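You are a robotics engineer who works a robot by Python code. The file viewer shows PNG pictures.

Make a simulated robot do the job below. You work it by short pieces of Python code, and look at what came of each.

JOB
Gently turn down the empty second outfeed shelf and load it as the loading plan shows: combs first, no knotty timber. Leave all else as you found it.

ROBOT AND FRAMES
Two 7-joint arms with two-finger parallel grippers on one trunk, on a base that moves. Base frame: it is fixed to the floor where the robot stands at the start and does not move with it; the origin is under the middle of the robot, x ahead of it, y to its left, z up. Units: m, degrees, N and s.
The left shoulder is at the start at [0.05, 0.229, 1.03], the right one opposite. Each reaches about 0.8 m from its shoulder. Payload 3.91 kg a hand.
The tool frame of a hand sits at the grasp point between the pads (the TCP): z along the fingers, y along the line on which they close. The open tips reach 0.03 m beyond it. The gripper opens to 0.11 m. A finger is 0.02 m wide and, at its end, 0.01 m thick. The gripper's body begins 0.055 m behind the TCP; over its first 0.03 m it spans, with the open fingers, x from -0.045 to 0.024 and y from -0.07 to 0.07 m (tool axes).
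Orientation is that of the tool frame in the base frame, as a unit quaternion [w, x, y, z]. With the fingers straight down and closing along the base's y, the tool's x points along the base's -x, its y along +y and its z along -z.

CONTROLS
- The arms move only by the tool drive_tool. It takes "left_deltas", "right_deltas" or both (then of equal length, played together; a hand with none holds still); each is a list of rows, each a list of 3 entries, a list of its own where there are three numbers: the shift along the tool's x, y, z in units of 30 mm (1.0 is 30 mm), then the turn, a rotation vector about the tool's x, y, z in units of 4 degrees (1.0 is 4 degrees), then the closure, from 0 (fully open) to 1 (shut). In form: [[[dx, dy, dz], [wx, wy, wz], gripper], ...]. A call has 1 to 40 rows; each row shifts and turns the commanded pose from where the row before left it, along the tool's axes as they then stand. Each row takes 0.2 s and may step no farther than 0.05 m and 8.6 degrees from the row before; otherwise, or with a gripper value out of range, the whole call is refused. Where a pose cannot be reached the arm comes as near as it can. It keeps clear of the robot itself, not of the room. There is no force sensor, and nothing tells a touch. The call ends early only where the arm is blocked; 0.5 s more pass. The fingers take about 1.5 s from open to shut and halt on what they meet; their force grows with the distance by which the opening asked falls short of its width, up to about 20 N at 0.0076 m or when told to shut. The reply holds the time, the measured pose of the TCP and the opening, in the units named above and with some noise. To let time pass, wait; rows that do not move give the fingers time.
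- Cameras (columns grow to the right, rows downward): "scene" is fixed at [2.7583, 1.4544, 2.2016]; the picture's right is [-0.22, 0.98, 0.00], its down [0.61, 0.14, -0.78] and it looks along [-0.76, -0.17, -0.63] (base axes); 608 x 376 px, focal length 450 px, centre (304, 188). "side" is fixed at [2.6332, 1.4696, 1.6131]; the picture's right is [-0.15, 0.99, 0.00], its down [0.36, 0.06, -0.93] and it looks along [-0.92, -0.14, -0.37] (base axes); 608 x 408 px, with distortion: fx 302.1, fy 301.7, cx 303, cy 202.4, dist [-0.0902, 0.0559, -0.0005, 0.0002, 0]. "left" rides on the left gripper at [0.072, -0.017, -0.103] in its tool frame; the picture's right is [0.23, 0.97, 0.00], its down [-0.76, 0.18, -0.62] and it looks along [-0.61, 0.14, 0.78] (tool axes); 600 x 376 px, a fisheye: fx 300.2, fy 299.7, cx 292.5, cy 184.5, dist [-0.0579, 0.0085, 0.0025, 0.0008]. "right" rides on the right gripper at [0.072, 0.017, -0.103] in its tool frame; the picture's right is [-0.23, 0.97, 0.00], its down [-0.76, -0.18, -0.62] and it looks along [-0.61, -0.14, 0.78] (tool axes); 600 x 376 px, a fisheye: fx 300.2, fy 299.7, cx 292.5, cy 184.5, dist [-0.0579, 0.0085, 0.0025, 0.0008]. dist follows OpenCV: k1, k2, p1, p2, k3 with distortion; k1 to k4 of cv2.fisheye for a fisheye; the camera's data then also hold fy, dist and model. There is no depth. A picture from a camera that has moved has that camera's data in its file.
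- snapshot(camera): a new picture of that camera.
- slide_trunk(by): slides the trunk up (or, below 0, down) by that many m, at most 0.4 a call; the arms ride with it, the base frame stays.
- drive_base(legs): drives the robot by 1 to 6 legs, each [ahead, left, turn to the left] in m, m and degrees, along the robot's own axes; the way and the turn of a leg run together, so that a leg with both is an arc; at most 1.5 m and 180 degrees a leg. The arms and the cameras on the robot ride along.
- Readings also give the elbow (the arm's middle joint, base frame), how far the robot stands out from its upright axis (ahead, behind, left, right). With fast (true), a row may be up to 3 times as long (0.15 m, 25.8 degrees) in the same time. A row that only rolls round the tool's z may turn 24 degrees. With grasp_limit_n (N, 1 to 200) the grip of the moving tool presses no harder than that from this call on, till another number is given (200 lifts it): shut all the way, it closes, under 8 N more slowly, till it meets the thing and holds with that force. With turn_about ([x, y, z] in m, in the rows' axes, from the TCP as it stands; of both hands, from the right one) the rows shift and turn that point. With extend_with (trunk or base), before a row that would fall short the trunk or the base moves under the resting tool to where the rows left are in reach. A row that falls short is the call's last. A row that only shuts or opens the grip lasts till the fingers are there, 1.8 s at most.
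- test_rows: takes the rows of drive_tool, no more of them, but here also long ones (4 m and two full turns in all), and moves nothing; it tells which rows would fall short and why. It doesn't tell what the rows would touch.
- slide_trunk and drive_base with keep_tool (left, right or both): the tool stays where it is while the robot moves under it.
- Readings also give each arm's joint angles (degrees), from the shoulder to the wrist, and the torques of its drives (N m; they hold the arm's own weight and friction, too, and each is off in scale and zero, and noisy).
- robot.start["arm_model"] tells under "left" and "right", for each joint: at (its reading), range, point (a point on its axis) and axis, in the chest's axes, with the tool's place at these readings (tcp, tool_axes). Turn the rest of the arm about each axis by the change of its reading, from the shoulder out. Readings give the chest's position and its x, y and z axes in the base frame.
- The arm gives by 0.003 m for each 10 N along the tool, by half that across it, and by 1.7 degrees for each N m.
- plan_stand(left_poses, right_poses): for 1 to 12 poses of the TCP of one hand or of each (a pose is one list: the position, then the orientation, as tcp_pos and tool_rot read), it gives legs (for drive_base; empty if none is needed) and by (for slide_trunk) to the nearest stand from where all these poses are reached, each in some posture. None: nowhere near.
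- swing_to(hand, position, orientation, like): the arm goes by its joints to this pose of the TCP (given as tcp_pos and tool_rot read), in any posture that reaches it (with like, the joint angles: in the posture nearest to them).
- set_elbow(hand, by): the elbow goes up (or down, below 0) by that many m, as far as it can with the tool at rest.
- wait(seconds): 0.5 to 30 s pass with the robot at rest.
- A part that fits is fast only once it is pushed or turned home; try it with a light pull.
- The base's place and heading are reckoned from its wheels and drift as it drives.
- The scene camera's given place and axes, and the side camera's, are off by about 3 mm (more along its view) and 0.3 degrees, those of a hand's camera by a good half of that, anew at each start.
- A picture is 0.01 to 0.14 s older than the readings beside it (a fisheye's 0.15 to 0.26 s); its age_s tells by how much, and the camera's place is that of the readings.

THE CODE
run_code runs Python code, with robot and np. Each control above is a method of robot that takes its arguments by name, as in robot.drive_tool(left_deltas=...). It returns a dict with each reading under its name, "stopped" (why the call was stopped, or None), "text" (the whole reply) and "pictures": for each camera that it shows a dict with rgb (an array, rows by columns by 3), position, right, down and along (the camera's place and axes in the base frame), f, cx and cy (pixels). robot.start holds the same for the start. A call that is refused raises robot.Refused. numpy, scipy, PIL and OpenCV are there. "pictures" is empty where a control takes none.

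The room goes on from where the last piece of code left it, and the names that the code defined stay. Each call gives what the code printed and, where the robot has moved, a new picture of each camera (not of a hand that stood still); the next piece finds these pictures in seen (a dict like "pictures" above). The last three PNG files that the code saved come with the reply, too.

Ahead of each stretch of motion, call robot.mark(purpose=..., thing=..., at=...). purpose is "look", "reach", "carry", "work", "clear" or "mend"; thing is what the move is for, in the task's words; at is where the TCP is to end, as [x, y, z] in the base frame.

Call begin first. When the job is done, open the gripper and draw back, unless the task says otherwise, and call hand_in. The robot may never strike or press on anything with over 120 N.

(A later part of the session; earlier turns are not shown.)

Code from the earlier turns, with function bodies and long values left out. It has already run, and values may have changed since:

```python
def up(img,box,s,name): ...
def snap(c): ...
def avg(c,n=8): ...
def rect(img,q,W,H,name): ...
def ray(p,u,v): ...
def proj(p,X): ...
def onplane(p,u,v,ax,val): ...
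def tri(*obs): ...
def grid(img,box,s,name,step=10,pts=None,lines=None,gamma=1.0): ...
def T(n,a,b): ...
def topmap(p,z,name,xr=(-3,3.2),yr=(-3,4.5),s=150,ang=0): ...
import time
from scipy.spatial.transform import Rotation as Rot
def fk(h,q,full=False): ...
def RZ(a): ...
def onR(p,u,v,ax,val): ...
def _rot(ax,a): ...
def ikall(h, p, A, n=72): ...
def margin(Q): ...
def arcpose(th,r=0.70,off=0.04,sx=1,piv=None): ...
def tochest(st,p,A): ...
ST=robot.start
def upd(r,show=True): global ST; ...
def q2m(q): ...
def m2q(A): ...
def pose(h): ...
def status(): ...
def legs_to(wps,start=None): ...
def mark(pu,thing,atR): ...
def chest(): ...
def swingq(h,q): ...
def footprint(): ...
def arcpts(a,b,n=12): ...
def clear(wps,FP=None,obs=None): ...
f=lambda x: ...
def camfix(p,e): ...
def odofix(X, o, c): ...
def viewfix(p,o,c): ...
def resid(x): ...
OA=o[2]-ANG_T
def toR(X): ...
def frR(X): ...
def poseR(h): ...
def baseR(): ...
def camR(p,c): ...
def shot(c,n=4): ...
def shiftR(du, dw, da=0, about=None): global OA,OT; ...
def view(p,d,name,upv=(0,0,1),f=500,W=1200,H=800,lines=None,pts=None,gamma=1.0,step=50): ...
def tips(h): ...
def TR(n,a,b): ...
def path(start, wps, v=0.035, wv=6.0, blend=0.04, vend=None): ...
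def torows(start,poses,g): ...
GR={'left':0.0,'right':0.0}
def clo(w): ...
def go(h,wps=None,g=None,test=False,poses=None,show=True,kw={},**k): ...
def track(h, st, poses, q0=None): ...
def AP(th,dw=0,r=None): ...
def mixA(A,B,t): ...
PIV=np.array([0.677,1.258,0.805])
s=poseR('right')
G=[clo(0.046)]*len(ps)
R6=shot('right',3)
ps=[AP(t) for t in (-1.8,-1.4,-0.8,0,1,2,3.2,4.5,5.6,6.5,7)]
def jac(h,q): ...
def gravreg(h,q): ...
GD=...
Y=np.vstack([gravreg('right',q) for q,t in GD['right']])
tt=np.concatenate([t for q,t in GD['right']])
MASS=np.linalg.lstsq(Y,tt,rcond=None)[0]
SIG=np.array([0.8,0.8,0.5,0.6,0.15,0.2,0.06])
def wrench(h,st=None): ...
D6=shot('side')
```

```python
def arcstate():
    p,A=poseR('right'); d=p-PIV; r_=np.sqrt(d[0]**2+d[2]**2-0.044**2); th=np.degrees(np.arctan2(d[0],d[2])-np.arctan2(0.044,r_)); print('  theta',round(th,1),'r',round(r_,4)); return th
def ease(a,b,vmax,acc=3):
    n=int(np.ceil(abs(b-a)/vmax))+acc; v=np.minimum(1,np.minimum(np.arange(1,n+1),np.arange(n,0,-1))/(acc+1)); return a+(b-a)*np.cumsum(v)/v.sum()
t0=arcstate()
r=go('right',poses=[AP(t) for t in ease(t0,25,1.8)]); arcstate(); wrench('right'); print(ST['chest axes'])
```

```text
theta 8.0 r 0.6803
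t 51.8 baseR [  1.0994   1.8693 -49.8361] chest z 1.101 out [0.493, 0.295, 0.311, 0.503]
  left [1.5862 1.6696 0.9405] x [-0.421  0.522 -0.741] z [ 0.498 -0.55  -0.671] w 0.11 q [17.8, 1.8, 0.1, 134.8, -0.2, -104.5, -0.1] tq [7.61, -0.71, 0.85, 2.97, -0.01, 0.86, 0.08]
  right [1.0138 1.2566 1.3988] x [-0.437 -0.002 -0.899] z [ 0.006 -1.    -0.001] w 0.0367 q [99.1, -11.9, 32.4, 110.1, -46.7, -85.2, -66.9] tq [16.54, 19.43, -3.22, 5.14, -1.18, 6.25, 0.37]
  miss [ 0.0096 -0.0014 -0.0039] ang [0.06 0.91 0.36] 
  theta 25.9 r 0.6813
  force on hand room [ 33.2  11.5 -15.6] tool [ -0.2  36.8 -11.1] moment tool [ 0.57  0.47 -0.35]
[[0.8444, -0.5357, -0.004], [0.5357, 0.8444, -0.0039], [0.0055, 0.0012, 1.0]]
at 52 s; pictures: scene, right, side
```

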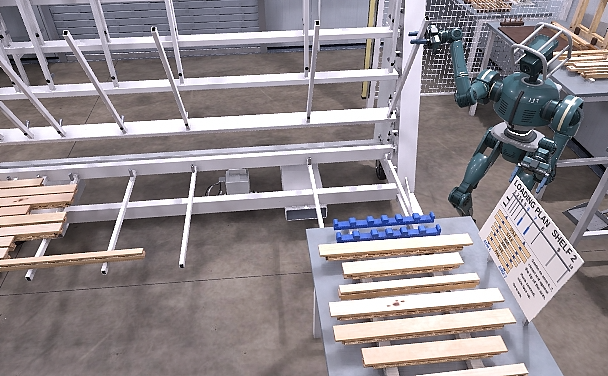

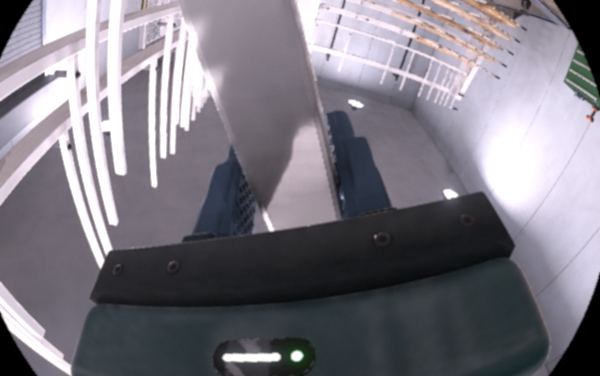

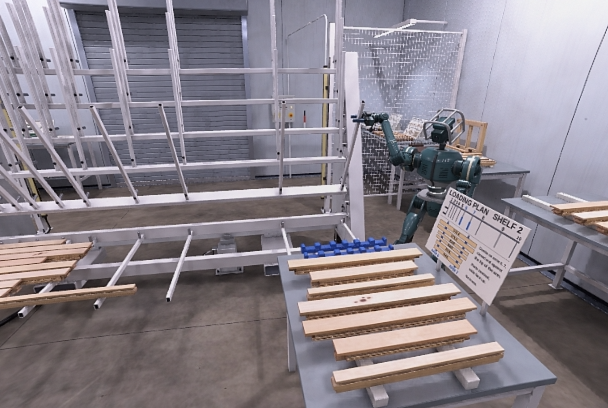

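```python
r=robot.snapshot(camera='right'); print(r['text'])
def AP2(th,r,yaw=0,sx=-1,back=0,dt=0):
    # yaw>0: the hand comes from the tip side; dt: tangential (downhill) offset
    p,A=arcpose(th,r=r,off=0.044+dt,sx=sx,piv=PIV); t=np.radians(th); rad=np.array([np.sin(t),0,np.cos(t)]); y=np.radians(yaw)
    z=np.cos(y)*np.array([0,-1.,0])-np.sin(y)*rad; x_=np.cross(A[:,1],z)
    return p-back*z,np.stack([x_,A[:,1],z],1)
def worst(h,st,poses):
    m=99
    for p,A in poses:
        Q=ikall(h,*tochest(st,p,A),n=24)
        if len(Q)==0: return -1
        m=min(m,margin(Q).max())
    return m
res=[]; t00=time.time()
for hd in (-50,-65,-80,-95):
  for u in (1.0,1.1,1.2,1.3):
    for w in (1.72,1.79,1.86):
      for z in (1.0,1.05,1.1):
        st=(u,w,hd,z)
        mr=max((worst('right',st,[AP2(t,0.68,y) for t in (91,26,60)]),y) for y in (0,-20))
        if mr[0]<0: continue
        ml=max((worst('left',st,[AP2(t,0.79,y,sx) for t in (26,91,60)]),y,sx) for y in (0,15,30) for sx in (1,-1))
        if ml[0]>0: res.append((round(min(mr[0],ml[0]),1),st,np.round(mr,1),np.round(ml,1)))
res.sort(key=lambda a:-a[0])
for a in res[:15]: print(a)
print(time.time()-t00)
```

```text
taken
(np.float64(10.8), (1.1, 1.72, -80, 1.05), array([ 10.8, -20. ]), array([11.1,  0. ,  1. ]))
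(np.float64(9.1), (1.0, 1.72, -50, 1.1), array([ 10.7, -20. ]), array([9.1, 0. , 1. ]))
(np.float64(7.0), (1.1, 1.72, -80, 1.1), array([  7., -20.]), array([14.6, 15. ,  1. ]))
(np.float64(4.9), (1.1, 1.72, -65, 1.1), array([ 12.4, -20. ]), array([4.9, 0. , 1. ]))
(np.float64(4.5), (1.0, 1.72, -65, 1.05), array([  4.5, -20. ]), array([16.2,  0. ,  1. ]))
(np.float64(3.1), (1.2, 1.79, -95, 1.1), array([  8.3, -20. ]), array([3.1, 0. , 1. ]))
(np.float64(1.6), (1.1, 1.79, -80, 1.1), array([  1.6, -20. ]), array([9.7, 0. , 1. ]))
3.116312265396118
at 54 s; pictures: none, as the robot has not moved
```

```python
r=upd(robot.wait(seconds=0.5)); arcstate(); wrench('right'); print(ST['right_grip_width'])
S7=shot('scene'); grid(S7['rgb'],(360,0,560,240),5,'a.png')
```

```text
t 56.6 baseR [  1.0994   1.8694 -49.8361] chest z 1.1007 out [0.493, 0.295, 0.311, 0.503]
  left [1.5862 1.6696 0.9403] x [-0.423  0.523 -0.74 ] z [ 0.496 -0.55  -0.672] w 0.11 q [17.8, 1.8, 0.1, 134.8, -0.2, -104.5, -0.1] tq [8.0, -0.66, 0.74, 3.36, 0.05, 0.71, 0.05]
  right [1.0139 1.2567 1.3987] x [-0.436 -0.001 -0.9  ] z [ 0.009 -1.    -0.003] w 0.0365 q [99.1, -11.9, 32.4, 110.1, -46.7, -85.2, -66.9] tq [16.72, 19.28, -3.08, 6.09, -1.25, 6.17, 0.35]
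  theta 25.9 r 0.6812
  force on hand room [ 34.    9.2 -13.8] tool [-2.1 36.7 -8.9] moment tool [ 0.6   0.72 -0.33]
0.0365
at 59 s; pictures: scene, side, a.png
```

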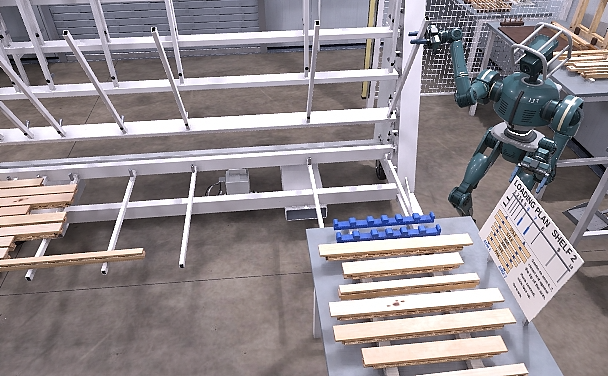

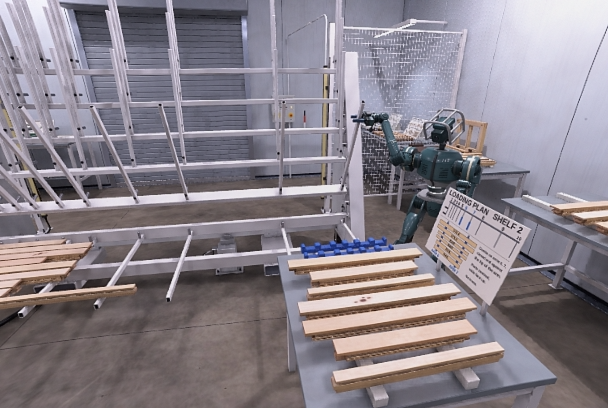

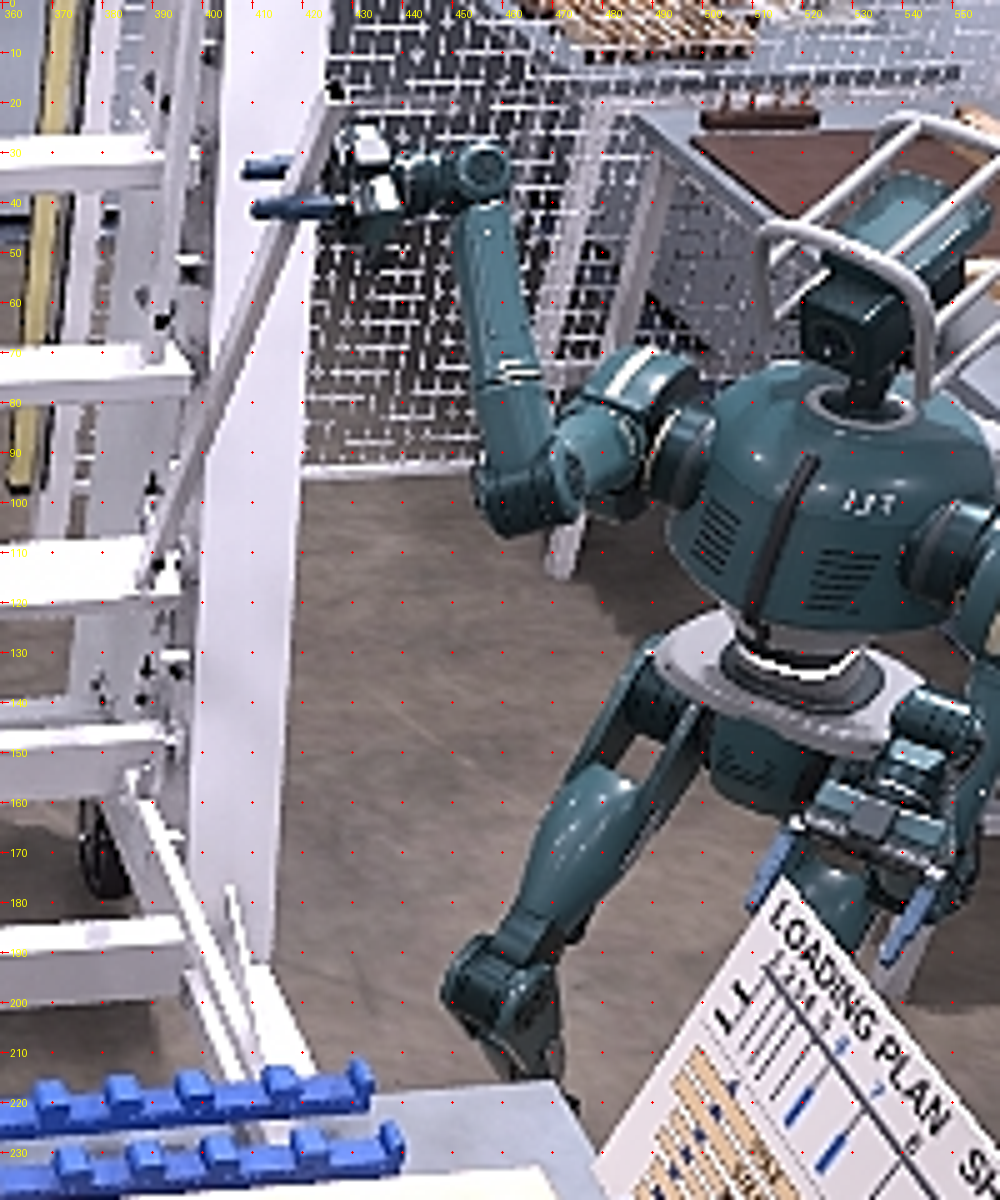

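```python
ZS=np.arange(0.88,1.21,0.04); THS=(26,42,58,74,91)
def table(stxy,yr,yl,sx,rl=0.79):
    M=np.zeros((len(THS),len(ZS)))
    for i,t in enumerate(THS):
        for j,z in enumerate(ZS):
            a=worst('right',(*stxy,z),[AP2(t,0.68,yr)]); M[i,j]=-1 if a<0 else min(a,worst('left',(*stxy,z),[AP2(t,rl,yl,sx)]))
    return M
res=[]
for hd in (-70,-80,-90,-100):
  for u in (1.1,1.17,1.24):
    for w in (1.77,1.82):
      for yr,yl,sx in ((0,15,1),(-20,0,1),(-20,15,1),(-20,15,-1),(-30,15,1)):
        M=table((u,w,hd),yr,yl,sx)
        best=max((min(M[:k+1].min(0).max(),M[k:].min(0).max()),k) for k in range(1,4))
        res.append((round(best[0],1),best[1],(u,w,hd),yr,yl,sx,M))
res.sort(key=lambda a:-a[0])
for a in res[:12]: print(a[:6])
print(ZS); 
for a in res[:3]: print(a[:6]); print(a[6].round(0))
```

```text
(np.float64(18.4), 1, (1.17, 1.77, -90), -30, 15, 1)
(np.float64(17.9), 3, (1.1, 1.77, -80), -30, 15, 1)
(np.float64(17.5), 1, (1.17, 1.77, -90), -20, 15, 1)
(np.float64(17.5), 1, (1.17, 1.77, -90), -20, 15, -1)
(np.float64(16.2), 3, (1.1, 1.82, -80), -30, 15, 1)
(np.float64(15.5), 3, (1.1, 1.77, -80), -20, 0, 1)
(np.float64(15.5), 3, (1.1, 1.77, -80), -20, 15, 1)
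(np.float64(15.5), 3, (1.1, 1.77, -80), -20, 15, -1)
(np.float64(15.5), 2, (1.1, 1.82, -80), -20, 0, 1)
(np.float64(15.5), 2, (1.1, 1.82, -80), -20, 15, 1)
(np.float64(15.5), 2, (1.1, 1.82, -80), -20, 15, -1)
(np.float64(14.4), 3, (1.17, 1.82, -90), -20, 15, 1)
[0.88 0.92 0.96 1.   1.04 1.08 1.12 1.16 1.2 ]
(np.float64(18.4), 1, (1.17, 1.77, -90), -30, 15, 1)
[[-1. -1. -1. -1. -1. -1.  8. 15. 18.]
 [23. 30. 34. 35. 33. 29. 26. 24. 24.]
 [34. 35. 32. 26. 21. 17. 14. 12. 11.]
 [19. 16. 15. 14. 15. 17. 20. 23. 22.]
 [22. 23. 22. 21. 19. 17. 13.  6. -1.]]
(np.float64(17.9), 3, (1.1, 1.77, -80), -30, 15, 1)
[[-1. -1. -1. -1. -1. -1. 13. 18. 14.]
 [-1. 30. 36. 38. 33. 29. 26. 24. 24.]
 [32. 33. 33. 33. 31. 27. 24. 22. 21.]
 [23. 24. 23. 23. 23. 23. 22. 21. 19.]
 [21. 21. 20. 19. 17. 14.  8. -1. -1.]]
(np.float64(17.5), 1, (1.17, 1.77, -90), -20, 15, 1)
[[-1. -1. -1. -1. -1. -1.  8. 15. 18.]
 [23. 30. 34. 35. 35. 31. 27. 25. 23.]
 [30. 30. 30. 26. 21. 17. 14. 12. 11.]
 [19. 16. 15. 14. 15. 17. 19. 19. 17.]
 [17. 17. 17. 16. 14. 11.  7. -1. -1.]]
at 59 s; pictures: none, as the robot has not moved
```

```python
res=[]
TH=np.linspace(26,91,9)
for hd in (-70,-75,-80,-85):
  for u in (1.06,1.10,1.14):
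    for w in (1.76,1.79):
      for z in (1.08,1.10,1.12):
        st=(u,w,hd,z)
        for yl in (10,20):
            if worst('left',st,[AP2(26,0.78,yl),AP2(91,0.78,yl)])<3 or worst('right',st,[AP2(91,0.68,-20)])<3: continue
            mr=track('right',st,[AP2(t,0.68,-20*min(1,(t-26)/30)) for t in TH])[0]
            ml=track('left',st,[AP2(26,0.78,yl,back=0.08)]+[AP2(t,0.78,yl) for t in TH])[0]
            def dist(h,P_):
                p,A=tochest(st,*P_); return round(float(np.linalg.norm(p-0.19*A[:,2]-[0.05,0.229 if h=='left' else -0.229,0])),3)
            res.append((round(min(mr,ml),1),st,yl,round(mr,1),round(ml,1),dist('right',AP2(91,0.68,-20)),dist('left',AP2(26,0.78,yl)),dist('left',AP2(91,0.78,yl))))
res.sort(key=lambda a:-a[0])
for a in res[:14]: print(a)
```

```text
(np.float64(8.8), (1.1, 1.76, -75, 1.12), 10, np.float64(8.8), np.float64(10.2), 0.586, 0.576, 0.519)
(np.float64(7.5), (1.06, 1.76, -70, 1.1), 10, np.float64(7.5), np.float64(9.8), 0.588, 0.584, 0.532)
(np.float64(6.5), (1.14, 1.76, -85, 1.12), 10, np.float64(6.5), np.float64(12.4), 0.584, 0.573, 0.484)
(np.float64(4.8), (1.1, 1.76, -80, 1.1), 10, np.float64(4.8), np.float64(12.7), 0.586, 0.579, 0.492)
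(np.float64(3.5), (1.06, 1.76, -70, 1.12), 10, np.float64(3.5), np.float64(12.7), 0.6, 0.57, 0.546)
(np.float64(3.5), (1.06, 1.76, -70, 1.12), 20, np.float64(3.5), np.float64(9.2), 0.6, 0.591, 0.564)
(np.float64(-1.0), (1.06, 1.76, -70, 1.08), 10, np.float64(10.2), np.float64(-1.0), 0.576, 0.599, 0.519)
(np.float64(-1.0), (1.06, 1.76, -70, 1.1), 20, np.float64(7.5), np.float64(-1.0), 0.588, 0.605, 0.551)
(np.float64(-1.0), (1.1, 1.76, -70, 1.12), 10, np.float64(15.5), np.float64(-1.0), 0.572, 0.587, 0.533)
(np.float64(-1.0), (1.1, 1.76, -75, 1.1), 10, np.float64(11.5), np.float64(-1.0), 0.573, 0.59, 0.505)
(np.float64(-1.0), (1.1, 1.76, -75, 1.12), 20, np.float64(8.8), np.float64(-1.0), 0.586, 0.595, 0.535)
(np.float64(-1.0), (1.1, 1.79, -75, 1.12), 10, np.float64(6.2), np.float64(-1.0), 0.597, 0.593, 0.538)
(np.float64(-1.0), (1.1, 1.76, -80, 1.08), 10, np.float64(7.4), np.float64(-1.0), 0.575, 0.593, 0.478)
(np.float64(-1.0), (1.1, 1.76, -80, 1.1), 20, np.float64(4.8), np.float64(-1.0), 0.586, 0.598, 0.509)
at 59 s; pictures: none, as the robot has not moved
```

```python
stn=(1.12,1.78,-80)
for z,ths in ((1.14,np.linspace(26,60,6)),(1.0,np.linspace(60,91,6))):
    print(z,track('right',(*stn,z),[AP2(t,0.68,-20*min(1,(t-26)/30)) for t in ths])[0],track('left',(*stn,z),[AP2(t,0.78,12) for t in ths])[0])
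mark('work','second outfeed shelf',AP(26)[0])
r=upd(robot.drive_base(legs=legs_to([stn]),keep_tool='right')); print(r['text'].split('clock')[0]); arcstate(); wrench('right');
```

```text
1.14 24.984777557233485 11.109732355488191
1.0 16.680401102908505 25.699744578050755
t 64.6 baseR [  1.1218   1.7796 -80.2361] chest z 1.1008 out [0.531, 0.295, 0.312, 0.295]
  left [1.4413 1.3659 0.9413] x [-0.105  0.662 -0.742] z [ 0.155 -0.726 -0.67 ] w 0.11 q [17.9, 1.8, 0.1, 134.8, -0.2, -104.6, -0.1] tq [8.13, -0.6, 0.55, 3.21, 0.06, 0.76, 0.0]
  right [1.0153 1.2568 1.4006] x [-0.437 -0.003 -0.9  ] z [ 0.01  -1.    -0.002] w 0.0478 q [87.5, -24.5, 9.0, 106.2, -33.1, -96.2, -41.6] tq [14.3, 18.74, 3.77, 8.86, -6.2, 4.87, 0.27]

  theta 25.9 r 0.6836
  force on hand room [34.2 -2.2 -7.5] tool [-8.1 34.1  2.5] moment tool [-1.21  0.33 -0.24]
at 65 s; pictures: scene, right, left, side
```

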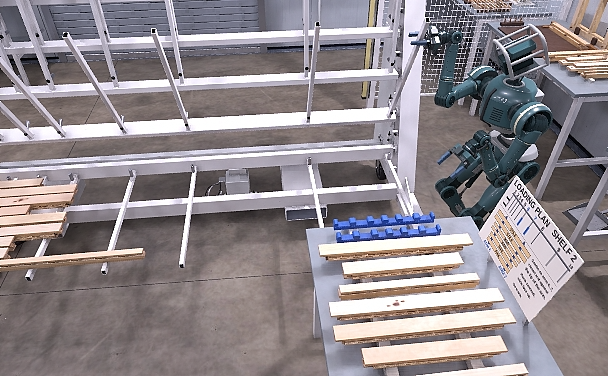

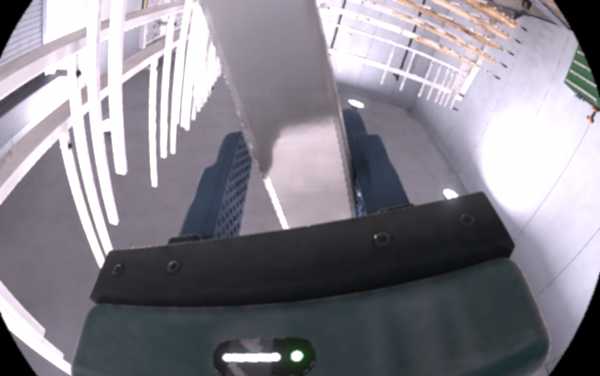

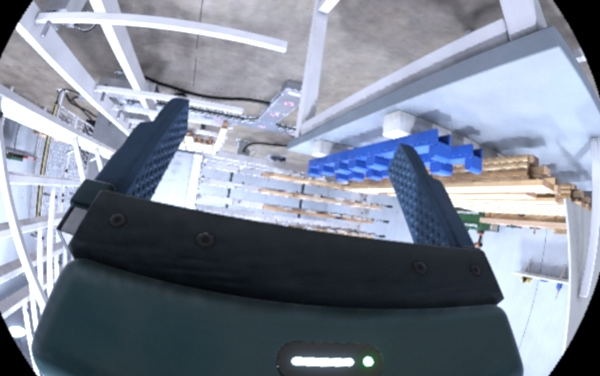

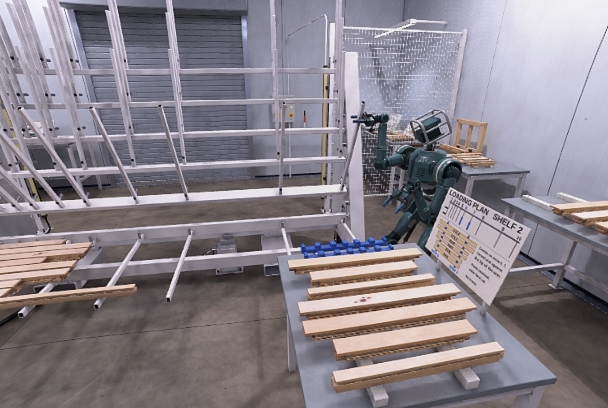

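```python
L8=shot('left',4)
r=upd(robot.slide_trunk(by=0.04,keep_tool='right')); th=arcstate(); wrench('right'); print(toR(ST['right_elbow']))
tht=th+np.degrees((ST['right_grip_width']-0.0305)/2/0.68); print('tube',tht)
s=poseR('left'); pg,Ag=AP2(tht,0.78,12,back=0.085)
wps=[(np.array([1.36,1.30,1.22]),mixA(s[1],Ag,0.6)),(np.array([1.19,1.34,1.44]),Ag),(pg,Ag)]
psL=path(s,wps,v=0.045)
go('left',poses=psL+[AP2(tht,0.78,12,back=0.04),AP2(tht,0.78,12)],test=True);
```

```text
t 70.3 baseR [  1.1218   1.7796 -80.2361] chest z 1.141 out [0.538, 0.295, 0.313, 0.295]
  left [1.4412 1.3656 0.9792] x [-0.105  0.662 -0.742] z [ 0.155 -0.726 -0.67 ] w 0.11 q [17.7, 1.7, 0.1, 134.8, -0.2, -104.4, -0.2] tq [8.42, -0.21, 0.75, 3.24, 0.04, 0.65, 0.01]
  right [1.0283 1.2564 1.3885] x [-0.478 -0.006 -0.878] z [ 0.022 -1.    -0.005] w 0.1099 q [76.6, -24.0, 3.0, 114.1, -31.3, -95.9, -41.3] tq [18.1, 14.85, 5.03, 9.84, -6.15, 6.02, 0.69]
  theta 27.3 r 0.6797
  force on hand room [ 34.2  -2.2 -15.5] tool [-2.4 37.4  2.9] moment tool [-1.15  0.26 -0.66]
[1.078  1.4345 1.0965]
tube 30.694604604868925
19 rows: every row is in reach
at 71 s; pictures: scene, right, left, side
```

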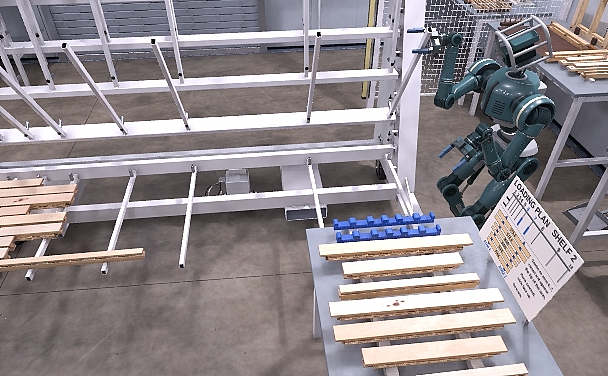

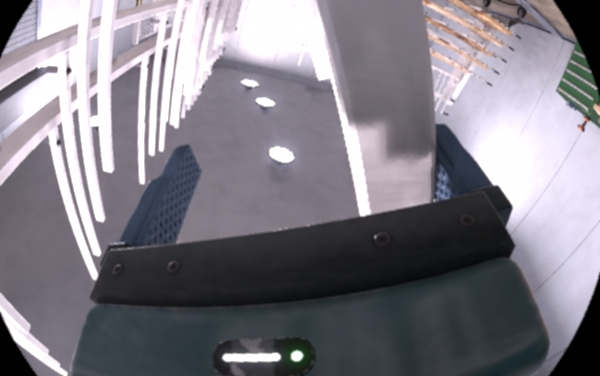

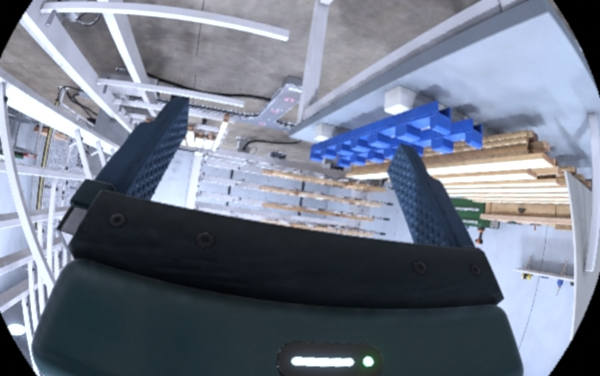

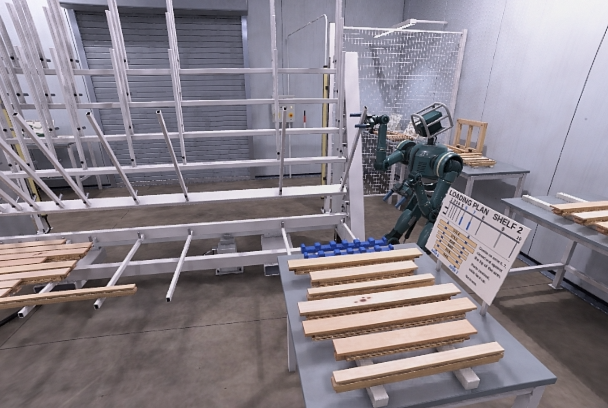

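```python
s=poseR('left'); pg,Ag=AP2(tht,0.785,25,back=0.085)
wps=[(np.array([1.38,1.31,1.23]),mixA(s[1],Ag,0.6)),(np.array([1.24,1.34,1.46]),Ag),(pg,Ag)]
psL=path(s,wps,v=0.045)
b=baseR(); print(track('left',(*b,1.14),psL[::2]+[AP2(tht,0.785,25)])[0])
t=go('left',poses=psL+[AP2(tht,0.785,25,back=0.04),AP2(tht,0.785,25)],test=True)
if 'every row' in t['text']:
    mark('reach','second outfeed shelf',AP2(tht,0.785,25)[0])
    r=go('left',poses=psL,g=clo(0.08)); arcstate(); wrench('right')
    L9=shot('left',4); S9=shot('scene')
    tube=lambda th,dw,dt:[AP2(th,r_,dt=dt)[0]+[0,dw,0] for r_ in (0.6,0.82)]
    p,A=poseR('left'); V9=view(L9,A@np.array([-0.3,0,1]),'a.png',upv=-A[:,0],f=700,W=1400,H=1000,lines=[tube(tht,0.015,d) for d in (-0.015,0.015)])
    grid(S9['rgb'],(380,0,540,140),7,'b.png')
```

```text
9.582192372936731
20 rows: every row is in reach
t 78.3 baseR [  1.1218   1.7796 -80.2361] chest z 1.1405 out [0.538, 0.295, 0.295, 0.295]
  left [1.1277 1.3362 1.489 ] x [-0.462  0.424 -0.779] z [-0.22  -0.906 -0.362] w 0.0795 q [125.4, -5.2, -43.0, 67.4, 51.6, -97.5, 74.4] tq [10.1, 2.36, 4.5, -1.2, -0.49, 0.72, 0.08]
  right [1.0282 1.2563 1.3887] x [-0.479 -0.005 -0.878] z [ 0.021 -1.    -0.006] w 0.1099 q [76.7, -23.6, 2.7, 114.0, -31.1, -96.2, -41.0] tq [17.8, 15.17, 4.91, 9.79, -6.26, 6.18, 0.69]
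  miss [-0.0062  0.0012  0.0005] ang [-0.05  0.1  -0.22] 
  theta 27.3 r 0.6798
  force on hand room [ 33.8  -1.6 -15.4] tool [-2.4 37.1  2.3] moment tool [-1.37  0.32 -0.66]
at 83 s; pictures: scene, left, side, a.png, b.png
```

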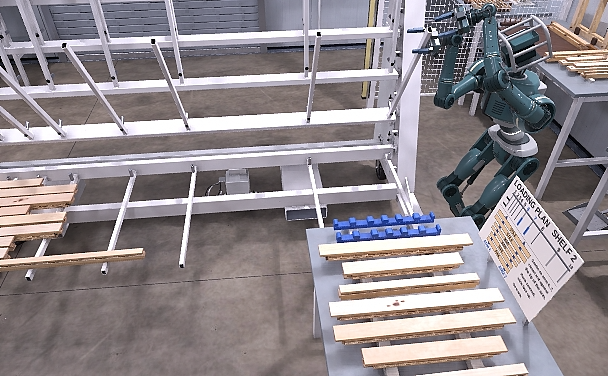

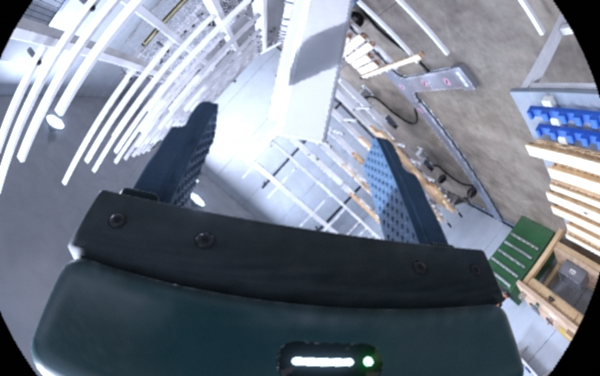

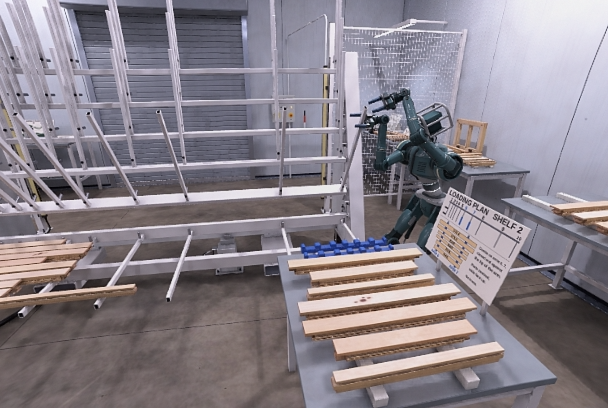

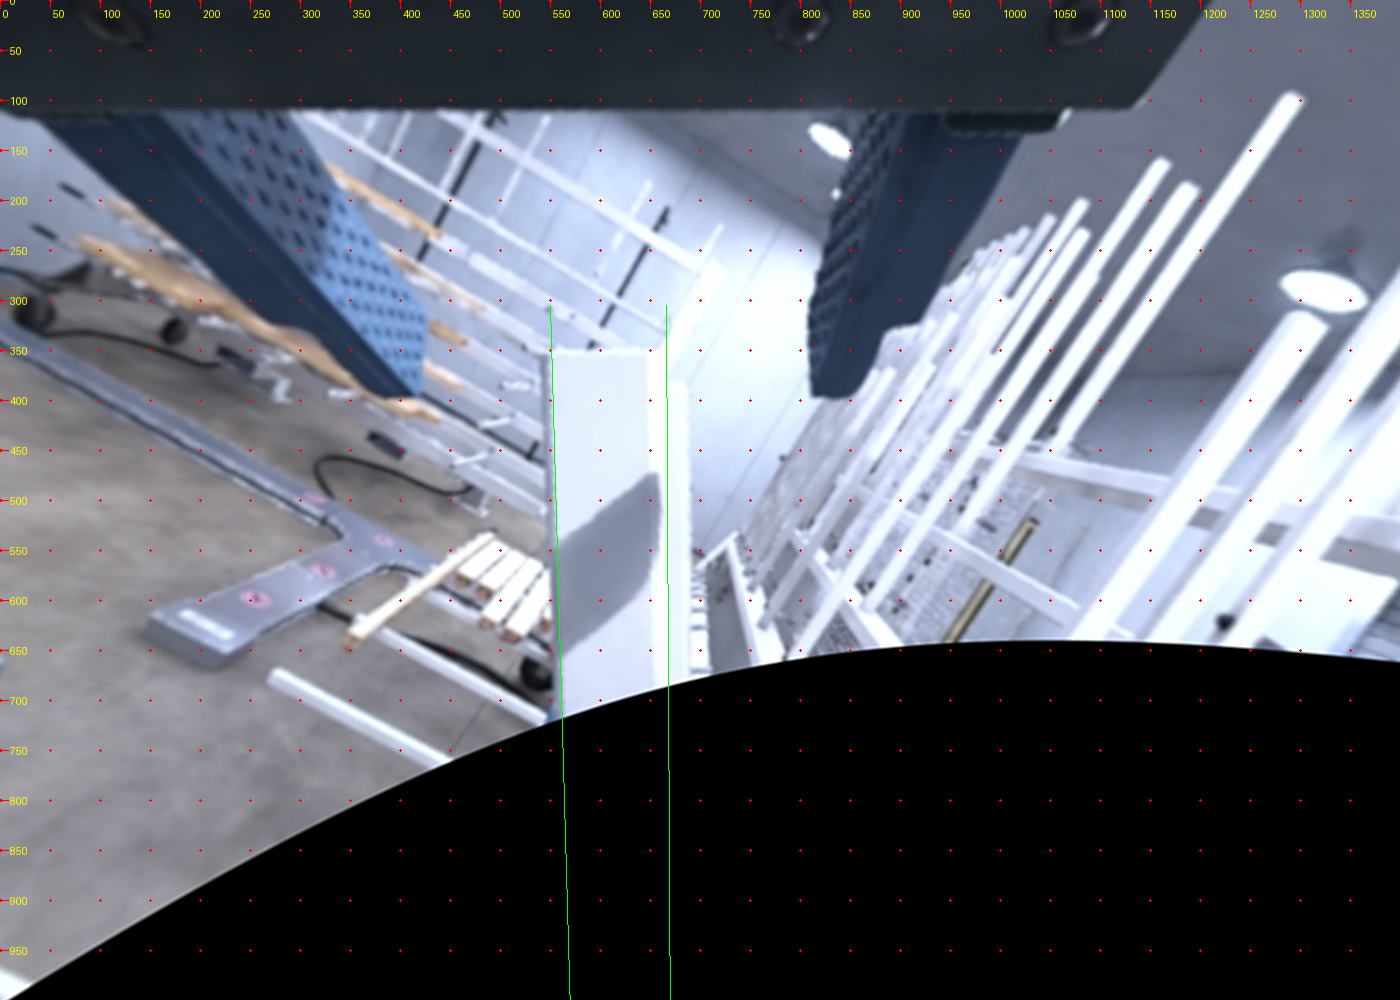

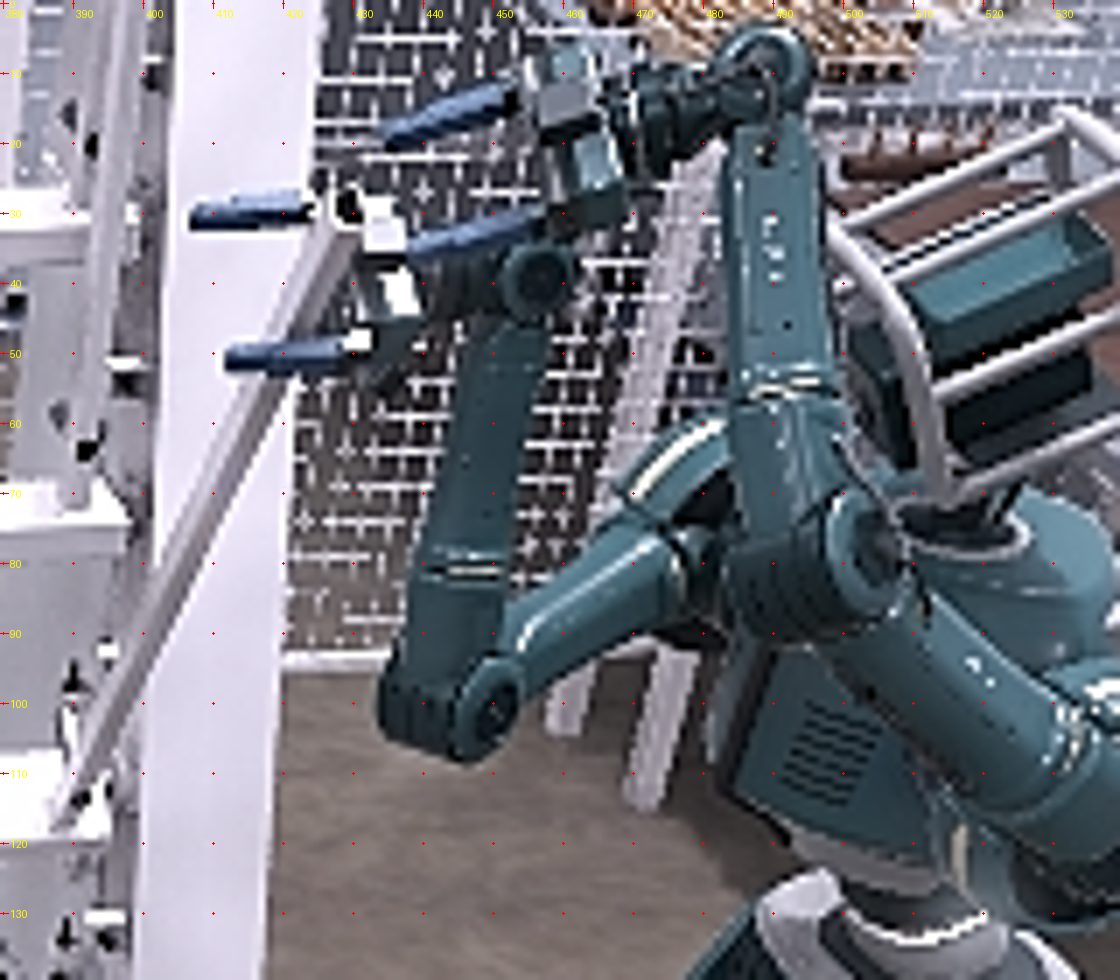

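```python
def polar(X):
    d=X-PIV; r_=np.sqrt(d[0]**2+d[2]**2-0.044**2); return round(np.degrees(np.arctan2(d[0],d[2])-np.arctan2(0.044,r_)),2),round(r_,4),round(X[1],4)
for w in (1.265,1.273,1.281):
    a,b=onplane(V9,542,351,1,w),onplane(V9,657,349,1,w); print(w,np.linalg.norm(a-b),polar((a+b)/2))
D9=shot('side'); grid(D9['rgb'],(335,80,425,160),12,'a.png',pts=proj(D9,np.vstack([tips('left'),tips('right'),[AP2(tht,0.81)[0]]])))
print(polar(onplane(S9,427.3,28.7,1,1.258)), proj(S9,np.vstack([tips('left'),tips('right')])))
```

```text
1.265 0.03135607243868278 (np.float64(30.94), np.float64(0.8092), np.float64(1.265))
1.273 0.03006895737866498 (np.float64(30.86), np.float64(0.8086), np.float64(1.273))
1.281 0.028781842318647256 (np.float64(30.79), np.float64(0.8081), np.float64(1.281))
(np.float64(31.01), np.float64(0.8158), np.float64(1.258)) [[439.0889  36.0489]
 [435.3215  19.8781]
 [413.0826  50.6973]
 [407.9478  30.6703]]
at 86 s; pictures: a.png
```

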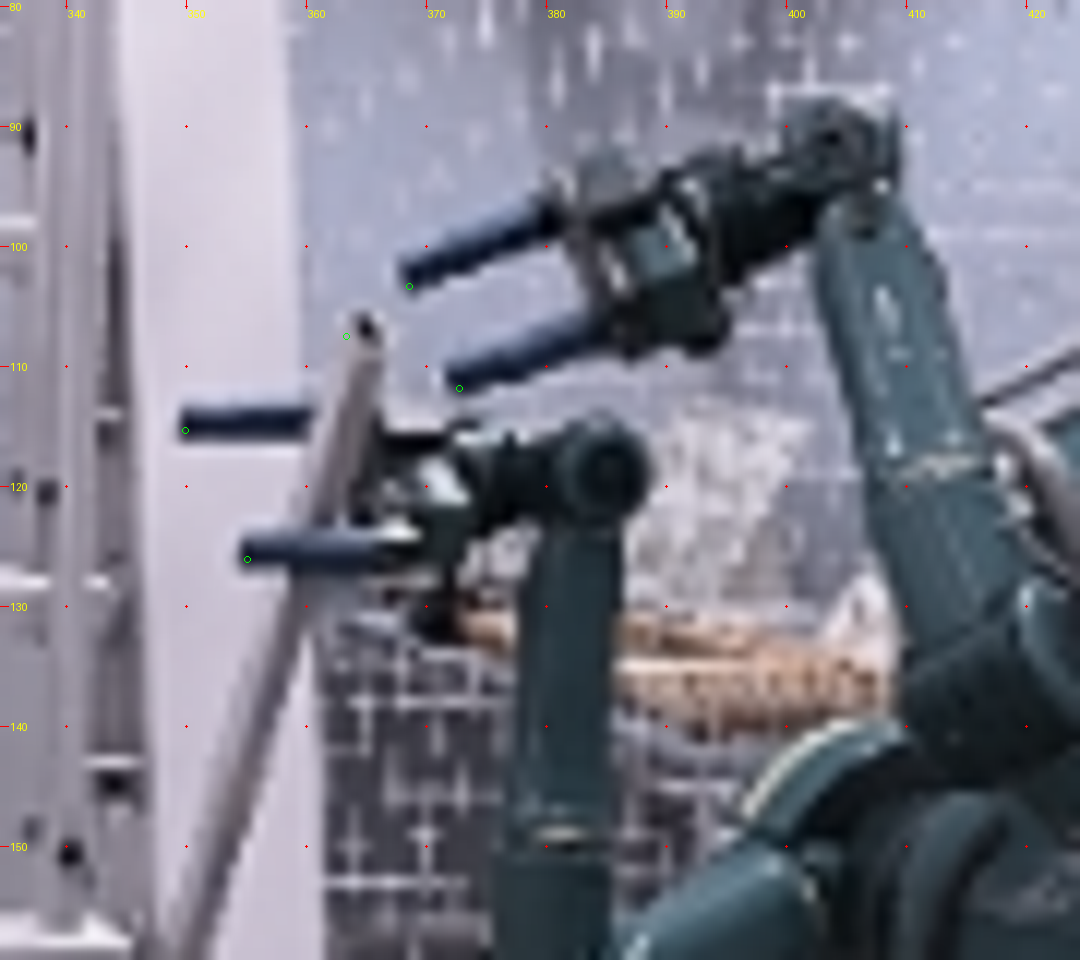

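```python
tht=30.9
s=poseR('left'); ps=path(s,[AP2(tht,0.78,25,back=0.045),(*AP2(tht,0.78,25),0.7)],v=0.03)
r=go('left',poses=ps,g=clo(0.055),show=False)
r=upd(robot.drive_tool(left_deltas=[[[0,0,0],[0,0,0],clo(0.02)]])); GR['left']=clo(0.02)
wrench('right'); wrench('left'); print(polar(poseR('left')[0]),polar(poseR('right')[0]))
def both(pl,pr,gl=None,gr=None,test=False,kw={}):
    gl=GR['left'] if gl is None else gl; gr=GR['right'] if gr is None else gr
    a=torows(poseR('left'),pl,gl); b=torows(poseR('right'),pr,gr)
    if test:
        r=robot.test_rows(left_deltas=a,right_deltas=b); print(len(a),r['text']); return r
    r=upd(robot.drive_tool(left_deltas=a,right_deltas=b,**kw)); GR['left']=a[-1][2]; GR['right']=b[-1][2]; print(r['text'].split('clock')[0][:500])
    for h,p_ in (('left',pl),('right',pr)): print('  miss',h,(poseR(h)[0]-p_[-1][0]).round(4))
    return r
tl=polar(poseR('left')[0])[0]; tr=polar(poseR('right')[0])[0]
S_=ease(0,1,1/15)
pl=[AP2(tl+(58-tl)*s,0.78,25-10*s) for s in S_]; pr=[AP2(tr+(56.3-tr)*s,0.68,-20*s) for s in S_]
both(pl,pr,test=True);
```

```text
miss [-0.0009 -0.0015  0.0021] ang [ 0.08 -0.21 -0.05] 
t 90.9 baseR [  1.1218   1.7796 -80.2361] chest z 1.1405 out [0.546, 0.295, 0.295, 0.295]
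  left [1.1143 1.2568 1.4543] x [-0.464  0.422 -0.778] z [-0.212 -0.907 -0.365] w 0.03 q [120.1, -8.8, -46.5, 58.4, 47.0, -87.1, 70.4] tq [10.49, 1.98, 4.29, -0.43, -0.3, 0.36, -0.14]
  right [1.0282 1.2563 1.3887] x [-0.479 -0.005 -0.878] z [ 0.021 -1.    -0.006] w 0.1099 q [76.7, -23.6, 2.7, 114.0, -31.1, -96.3, -41.0] tq [17.47, 15.58, 4.88, 10.31, -6.23, 6.03, 0.69]
  force on hand room [ 34.4  -3.1 -14. ] tool [-3.9 36.9  3.8] moment tool [-1.31  0.5  -0.66]
  force on hand room [ 0.4 -0.8 -0.3] tool [-0.3  0.5  0.8] moment tool [ 0.02 -0.4  -0.13]
(np.float64(30.74), np.float64(0.7816), np.float64(1.2568)) (np.float64(27.33), np.float64(0.6798), np.float64(1.2563))
18 every row is in reach
at 92 s; pictures: scene, left, side
```

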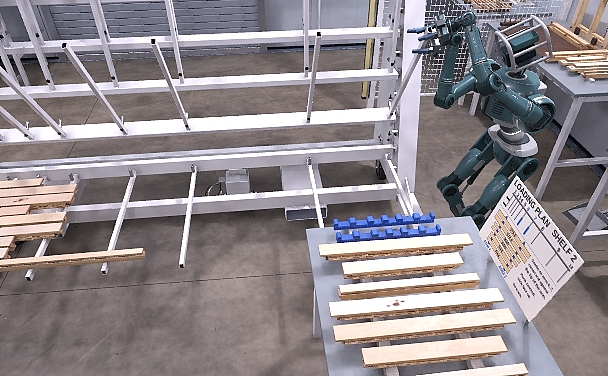

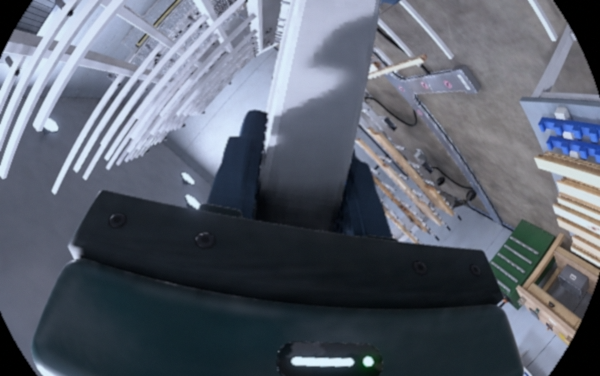

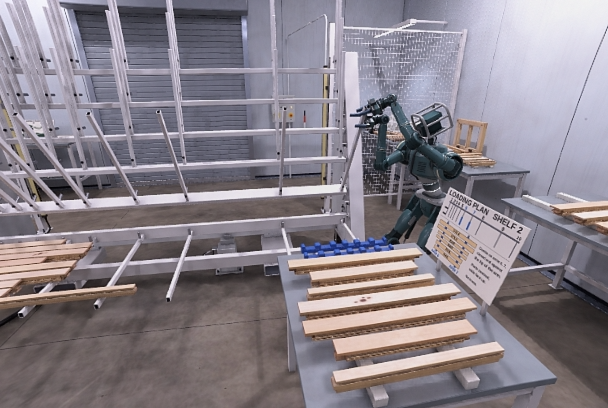

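```python
mark('work','second outfeed shelf',AP2(90,0.78)[0])
r=both(pl,pr); wrench('right'); wrench('left'); print(polar(poseR('left')[0]),polar(poseR('right')[0]))
```

```text
t 96.4 baseR [  1.1218   1.7796 -80.2361] chest z 1.1417 out [0.589, 0.295, 0.503, 0.295]
  left [1.3707 1.2586 1.1707] x [-0.824  0.26  -0.503] z [-0.22  -0.965 -0.14 ] w 0.0301 q [55.5, 41.7, -34.7, 121.2, 32.0, -59.8, 96.0] tq [16.7, -6.96, 5.71, 6.42, 0.25, 4.56, -0.31]
  right [1.2728 1.2549 1.1481] x [-0.776 -0.333 -0.536] z [ 0.281 -0.943  0.178] w 0.0892 q [43.7, -4.6, -50.1, 105.7, -40.8, -65.4, -7.8] tq [20.19, -7.99, 11.9, 18.84, -9.8, 2.0, 0.45]

  miss left [ 0.0089  0.0006 -0.0103]
  miss right [ 0.0056 -0.0031  0.0024]
  force on hand room [ 30.6 -23.1 -24.1] tool [-2.9 37.  25.9] moment tool [-2.76  0.42 -0.42]
  force on hand room [ 18.4   8.6 -14.2] tool [ -5.6  21.7 -10.4] moment tool [ 0.2  -0.59 -0.29]
(np.float64(58.99), np.float64(0.783), np.float64(1.2586)) (np.float64(56.39), np.float64(0.6861), np.float64(1.2549))
at 97 s; pictures: scene, right, left, side
```

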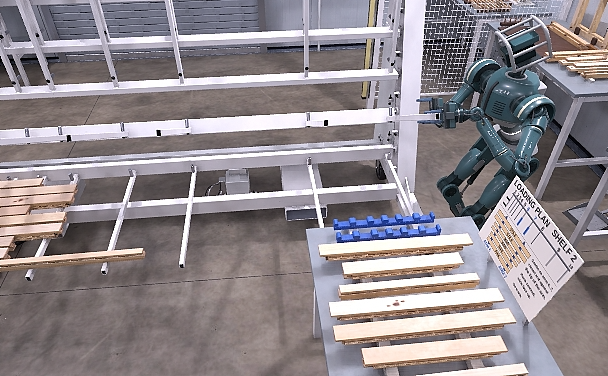

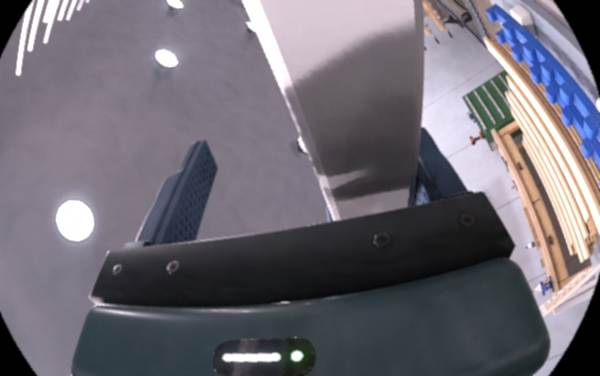

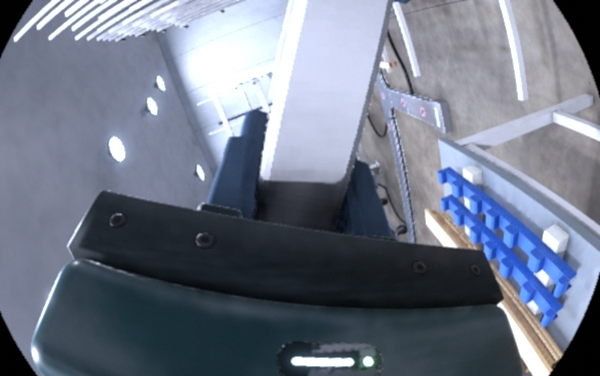

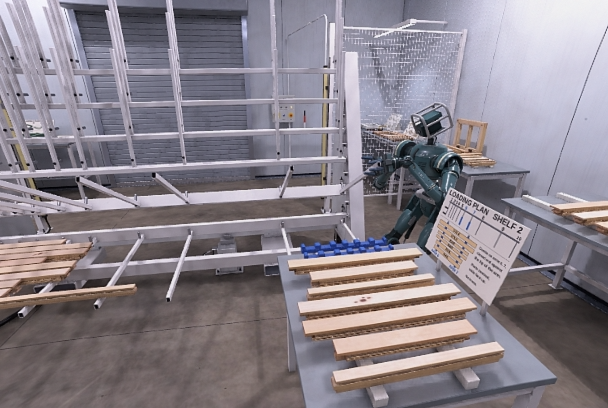

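```python
L10=shot('left',3)
r=upd(robot.slide_trunk(by=-0.12,keep_tool='both')); print(r['text'].split('clock')[0]); wrench('right'); wrench('left'); print(polar(poseR('left')[0]),polar(poseR('right')[0]),toR(ST['left_elbow']),toR(ST['right_elbow']))
tl=polar(poseR('left')[0])[0]; tr=polar(poseR('right')[0])[0]
S_=ease(0,1,1/16)
pl=[AP2(tl+(92-tl)*s,0.782,15-3*s) for s in S_]; pr=[AP2(tr+(91-tr)*s,0.684,-20) for s in S_]
both(pl,pr,test=True);
```

```text
t 102.5 baseR [  1.1218   1.7796 -80.2361] chest z 1.0226 out [0.589, 0.295, 0.48, 0.295]
  left [1.3703 1.2585 1.1711] x [-0.825  0.258 -0.503] z [-0.217 -0.966 -0.139] w 0.0301 q [75.4, 36.1, -33.3, 112.0, 43.8, -71.8, 91.5] tq [17.63, -8.96, 6.2, 4.54, 0.35, 4.93, -0.27]
  right [1.2731 1.2561 1.1487] x [-0.777 -0.336 -0.533] z [ 0.287 -0.942  0.175] w 0.0903 q [59.8, -11.2, -42.3, 103.1, -28.4, -74.3, -19.3] tq [20.77, -2.07, 11.6, 13.64, -9.67, 3.76, 0.54]

  force on hand room [ 24.2 -10.5 -19.2] tool [-4.9 29.4 13.3] moment tool [-3.82  0.56 -0.51]
  force on hand room [ 17.6   7.2 -16.2] tool [-4.3 23.1 -8.6] moment tool [-0.01 -0.43 -0.26]
(np.float64(58.94), np.float64(0.7827), np.float64(1.2585)) (np.float64(56.37), np.float64(0.6867), np.float64(1.2561)) [1.57   1.551  0.9727] [1.0245 1.4365 0.8818]
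19 every row is in reach
at 103 s; pictures: scene, side
```

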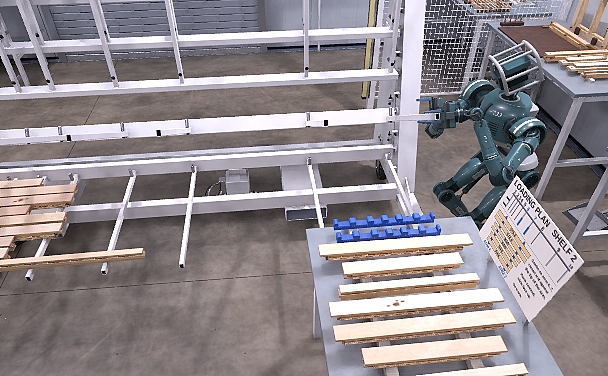

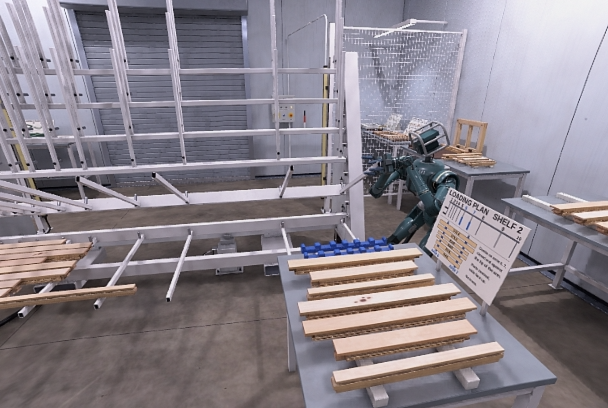

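```python
v=np.array([0.4,0.9,1.4]+[1.8]*11+[1.6,1.3,1.0,0.8,0.6,0.5,0.45,0.4,0.4,0.35,0.35,0.3,0.3,0.2])
S_=np.cumsum(v)/v.sum(); print(v.sum(),len(v))
pl=[AP2(tl+(89.8-tl)*s,0.783,15-3*s) for s in S_]; pr=[AP2(tr+(87.8-tr)*s,0.686,-20) for s in S_]
r=both(pl,pr); wrench('right'); wrench('left'); print(polar(poseR('left')[0]),polar(poseR('right')[0]),toR(ST['left_elbow']),toR(ST['right_elbow']))
```

```text
31.050000000000004 28
t 111.2 baseR [  1.1219   1.7795 -80.2361] chest z 1.0202 out [0.604, 0.295, 0.487, 0.295]
  left [1.4594 1.2551 0.7622] x [-0.977  0.213 -0.009] z [-0.213 -0.977 -0.004] w 0.03 q [10.2, 38.0, -23.4, 96.4, 29.4, -0.5, 98.6] tq [15.31, 1.75, 6.36, 13.1, -0.1, 3.72, -0.12]
  right [1.368  1.2523 0.7887] x [-0.941 -0.333 -0.062] z [ 0.333 -0.943  0.012] w 0.0837 q [40.4, -9.9, -71.1, 68.5, -55.1, -59.0, 1.9] tq [23.04, -16.83, 9.91, 19.04, -9.83, -0.83, 0.12]

  miss left [-0.0007 -0.0029 -0.0015]
  miss right [ 0.0038 -0.0057  0.0013]
  force on hand room [ 17.1 -16.  -40.4] tool [-8.2 41.4 20.1] moment tool [-2.11  0.64 -0.1 ]
  force on hand room [  7.7  -1.  -15.4] tool [-7.5 15.5 -0.7] moment tool [ 0.03  0.05 -0.07]
(np.float64(89.91), np.float64(0.7824), np.float64(1.2551)) (np.float64(87.7), np.float64(0.6898), np.float64(1.2523)) [1.5492 1.7374 0.7767] [1.0112 1.505  0.7964]
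at 112 s; pictures: scene, right, left, side
```

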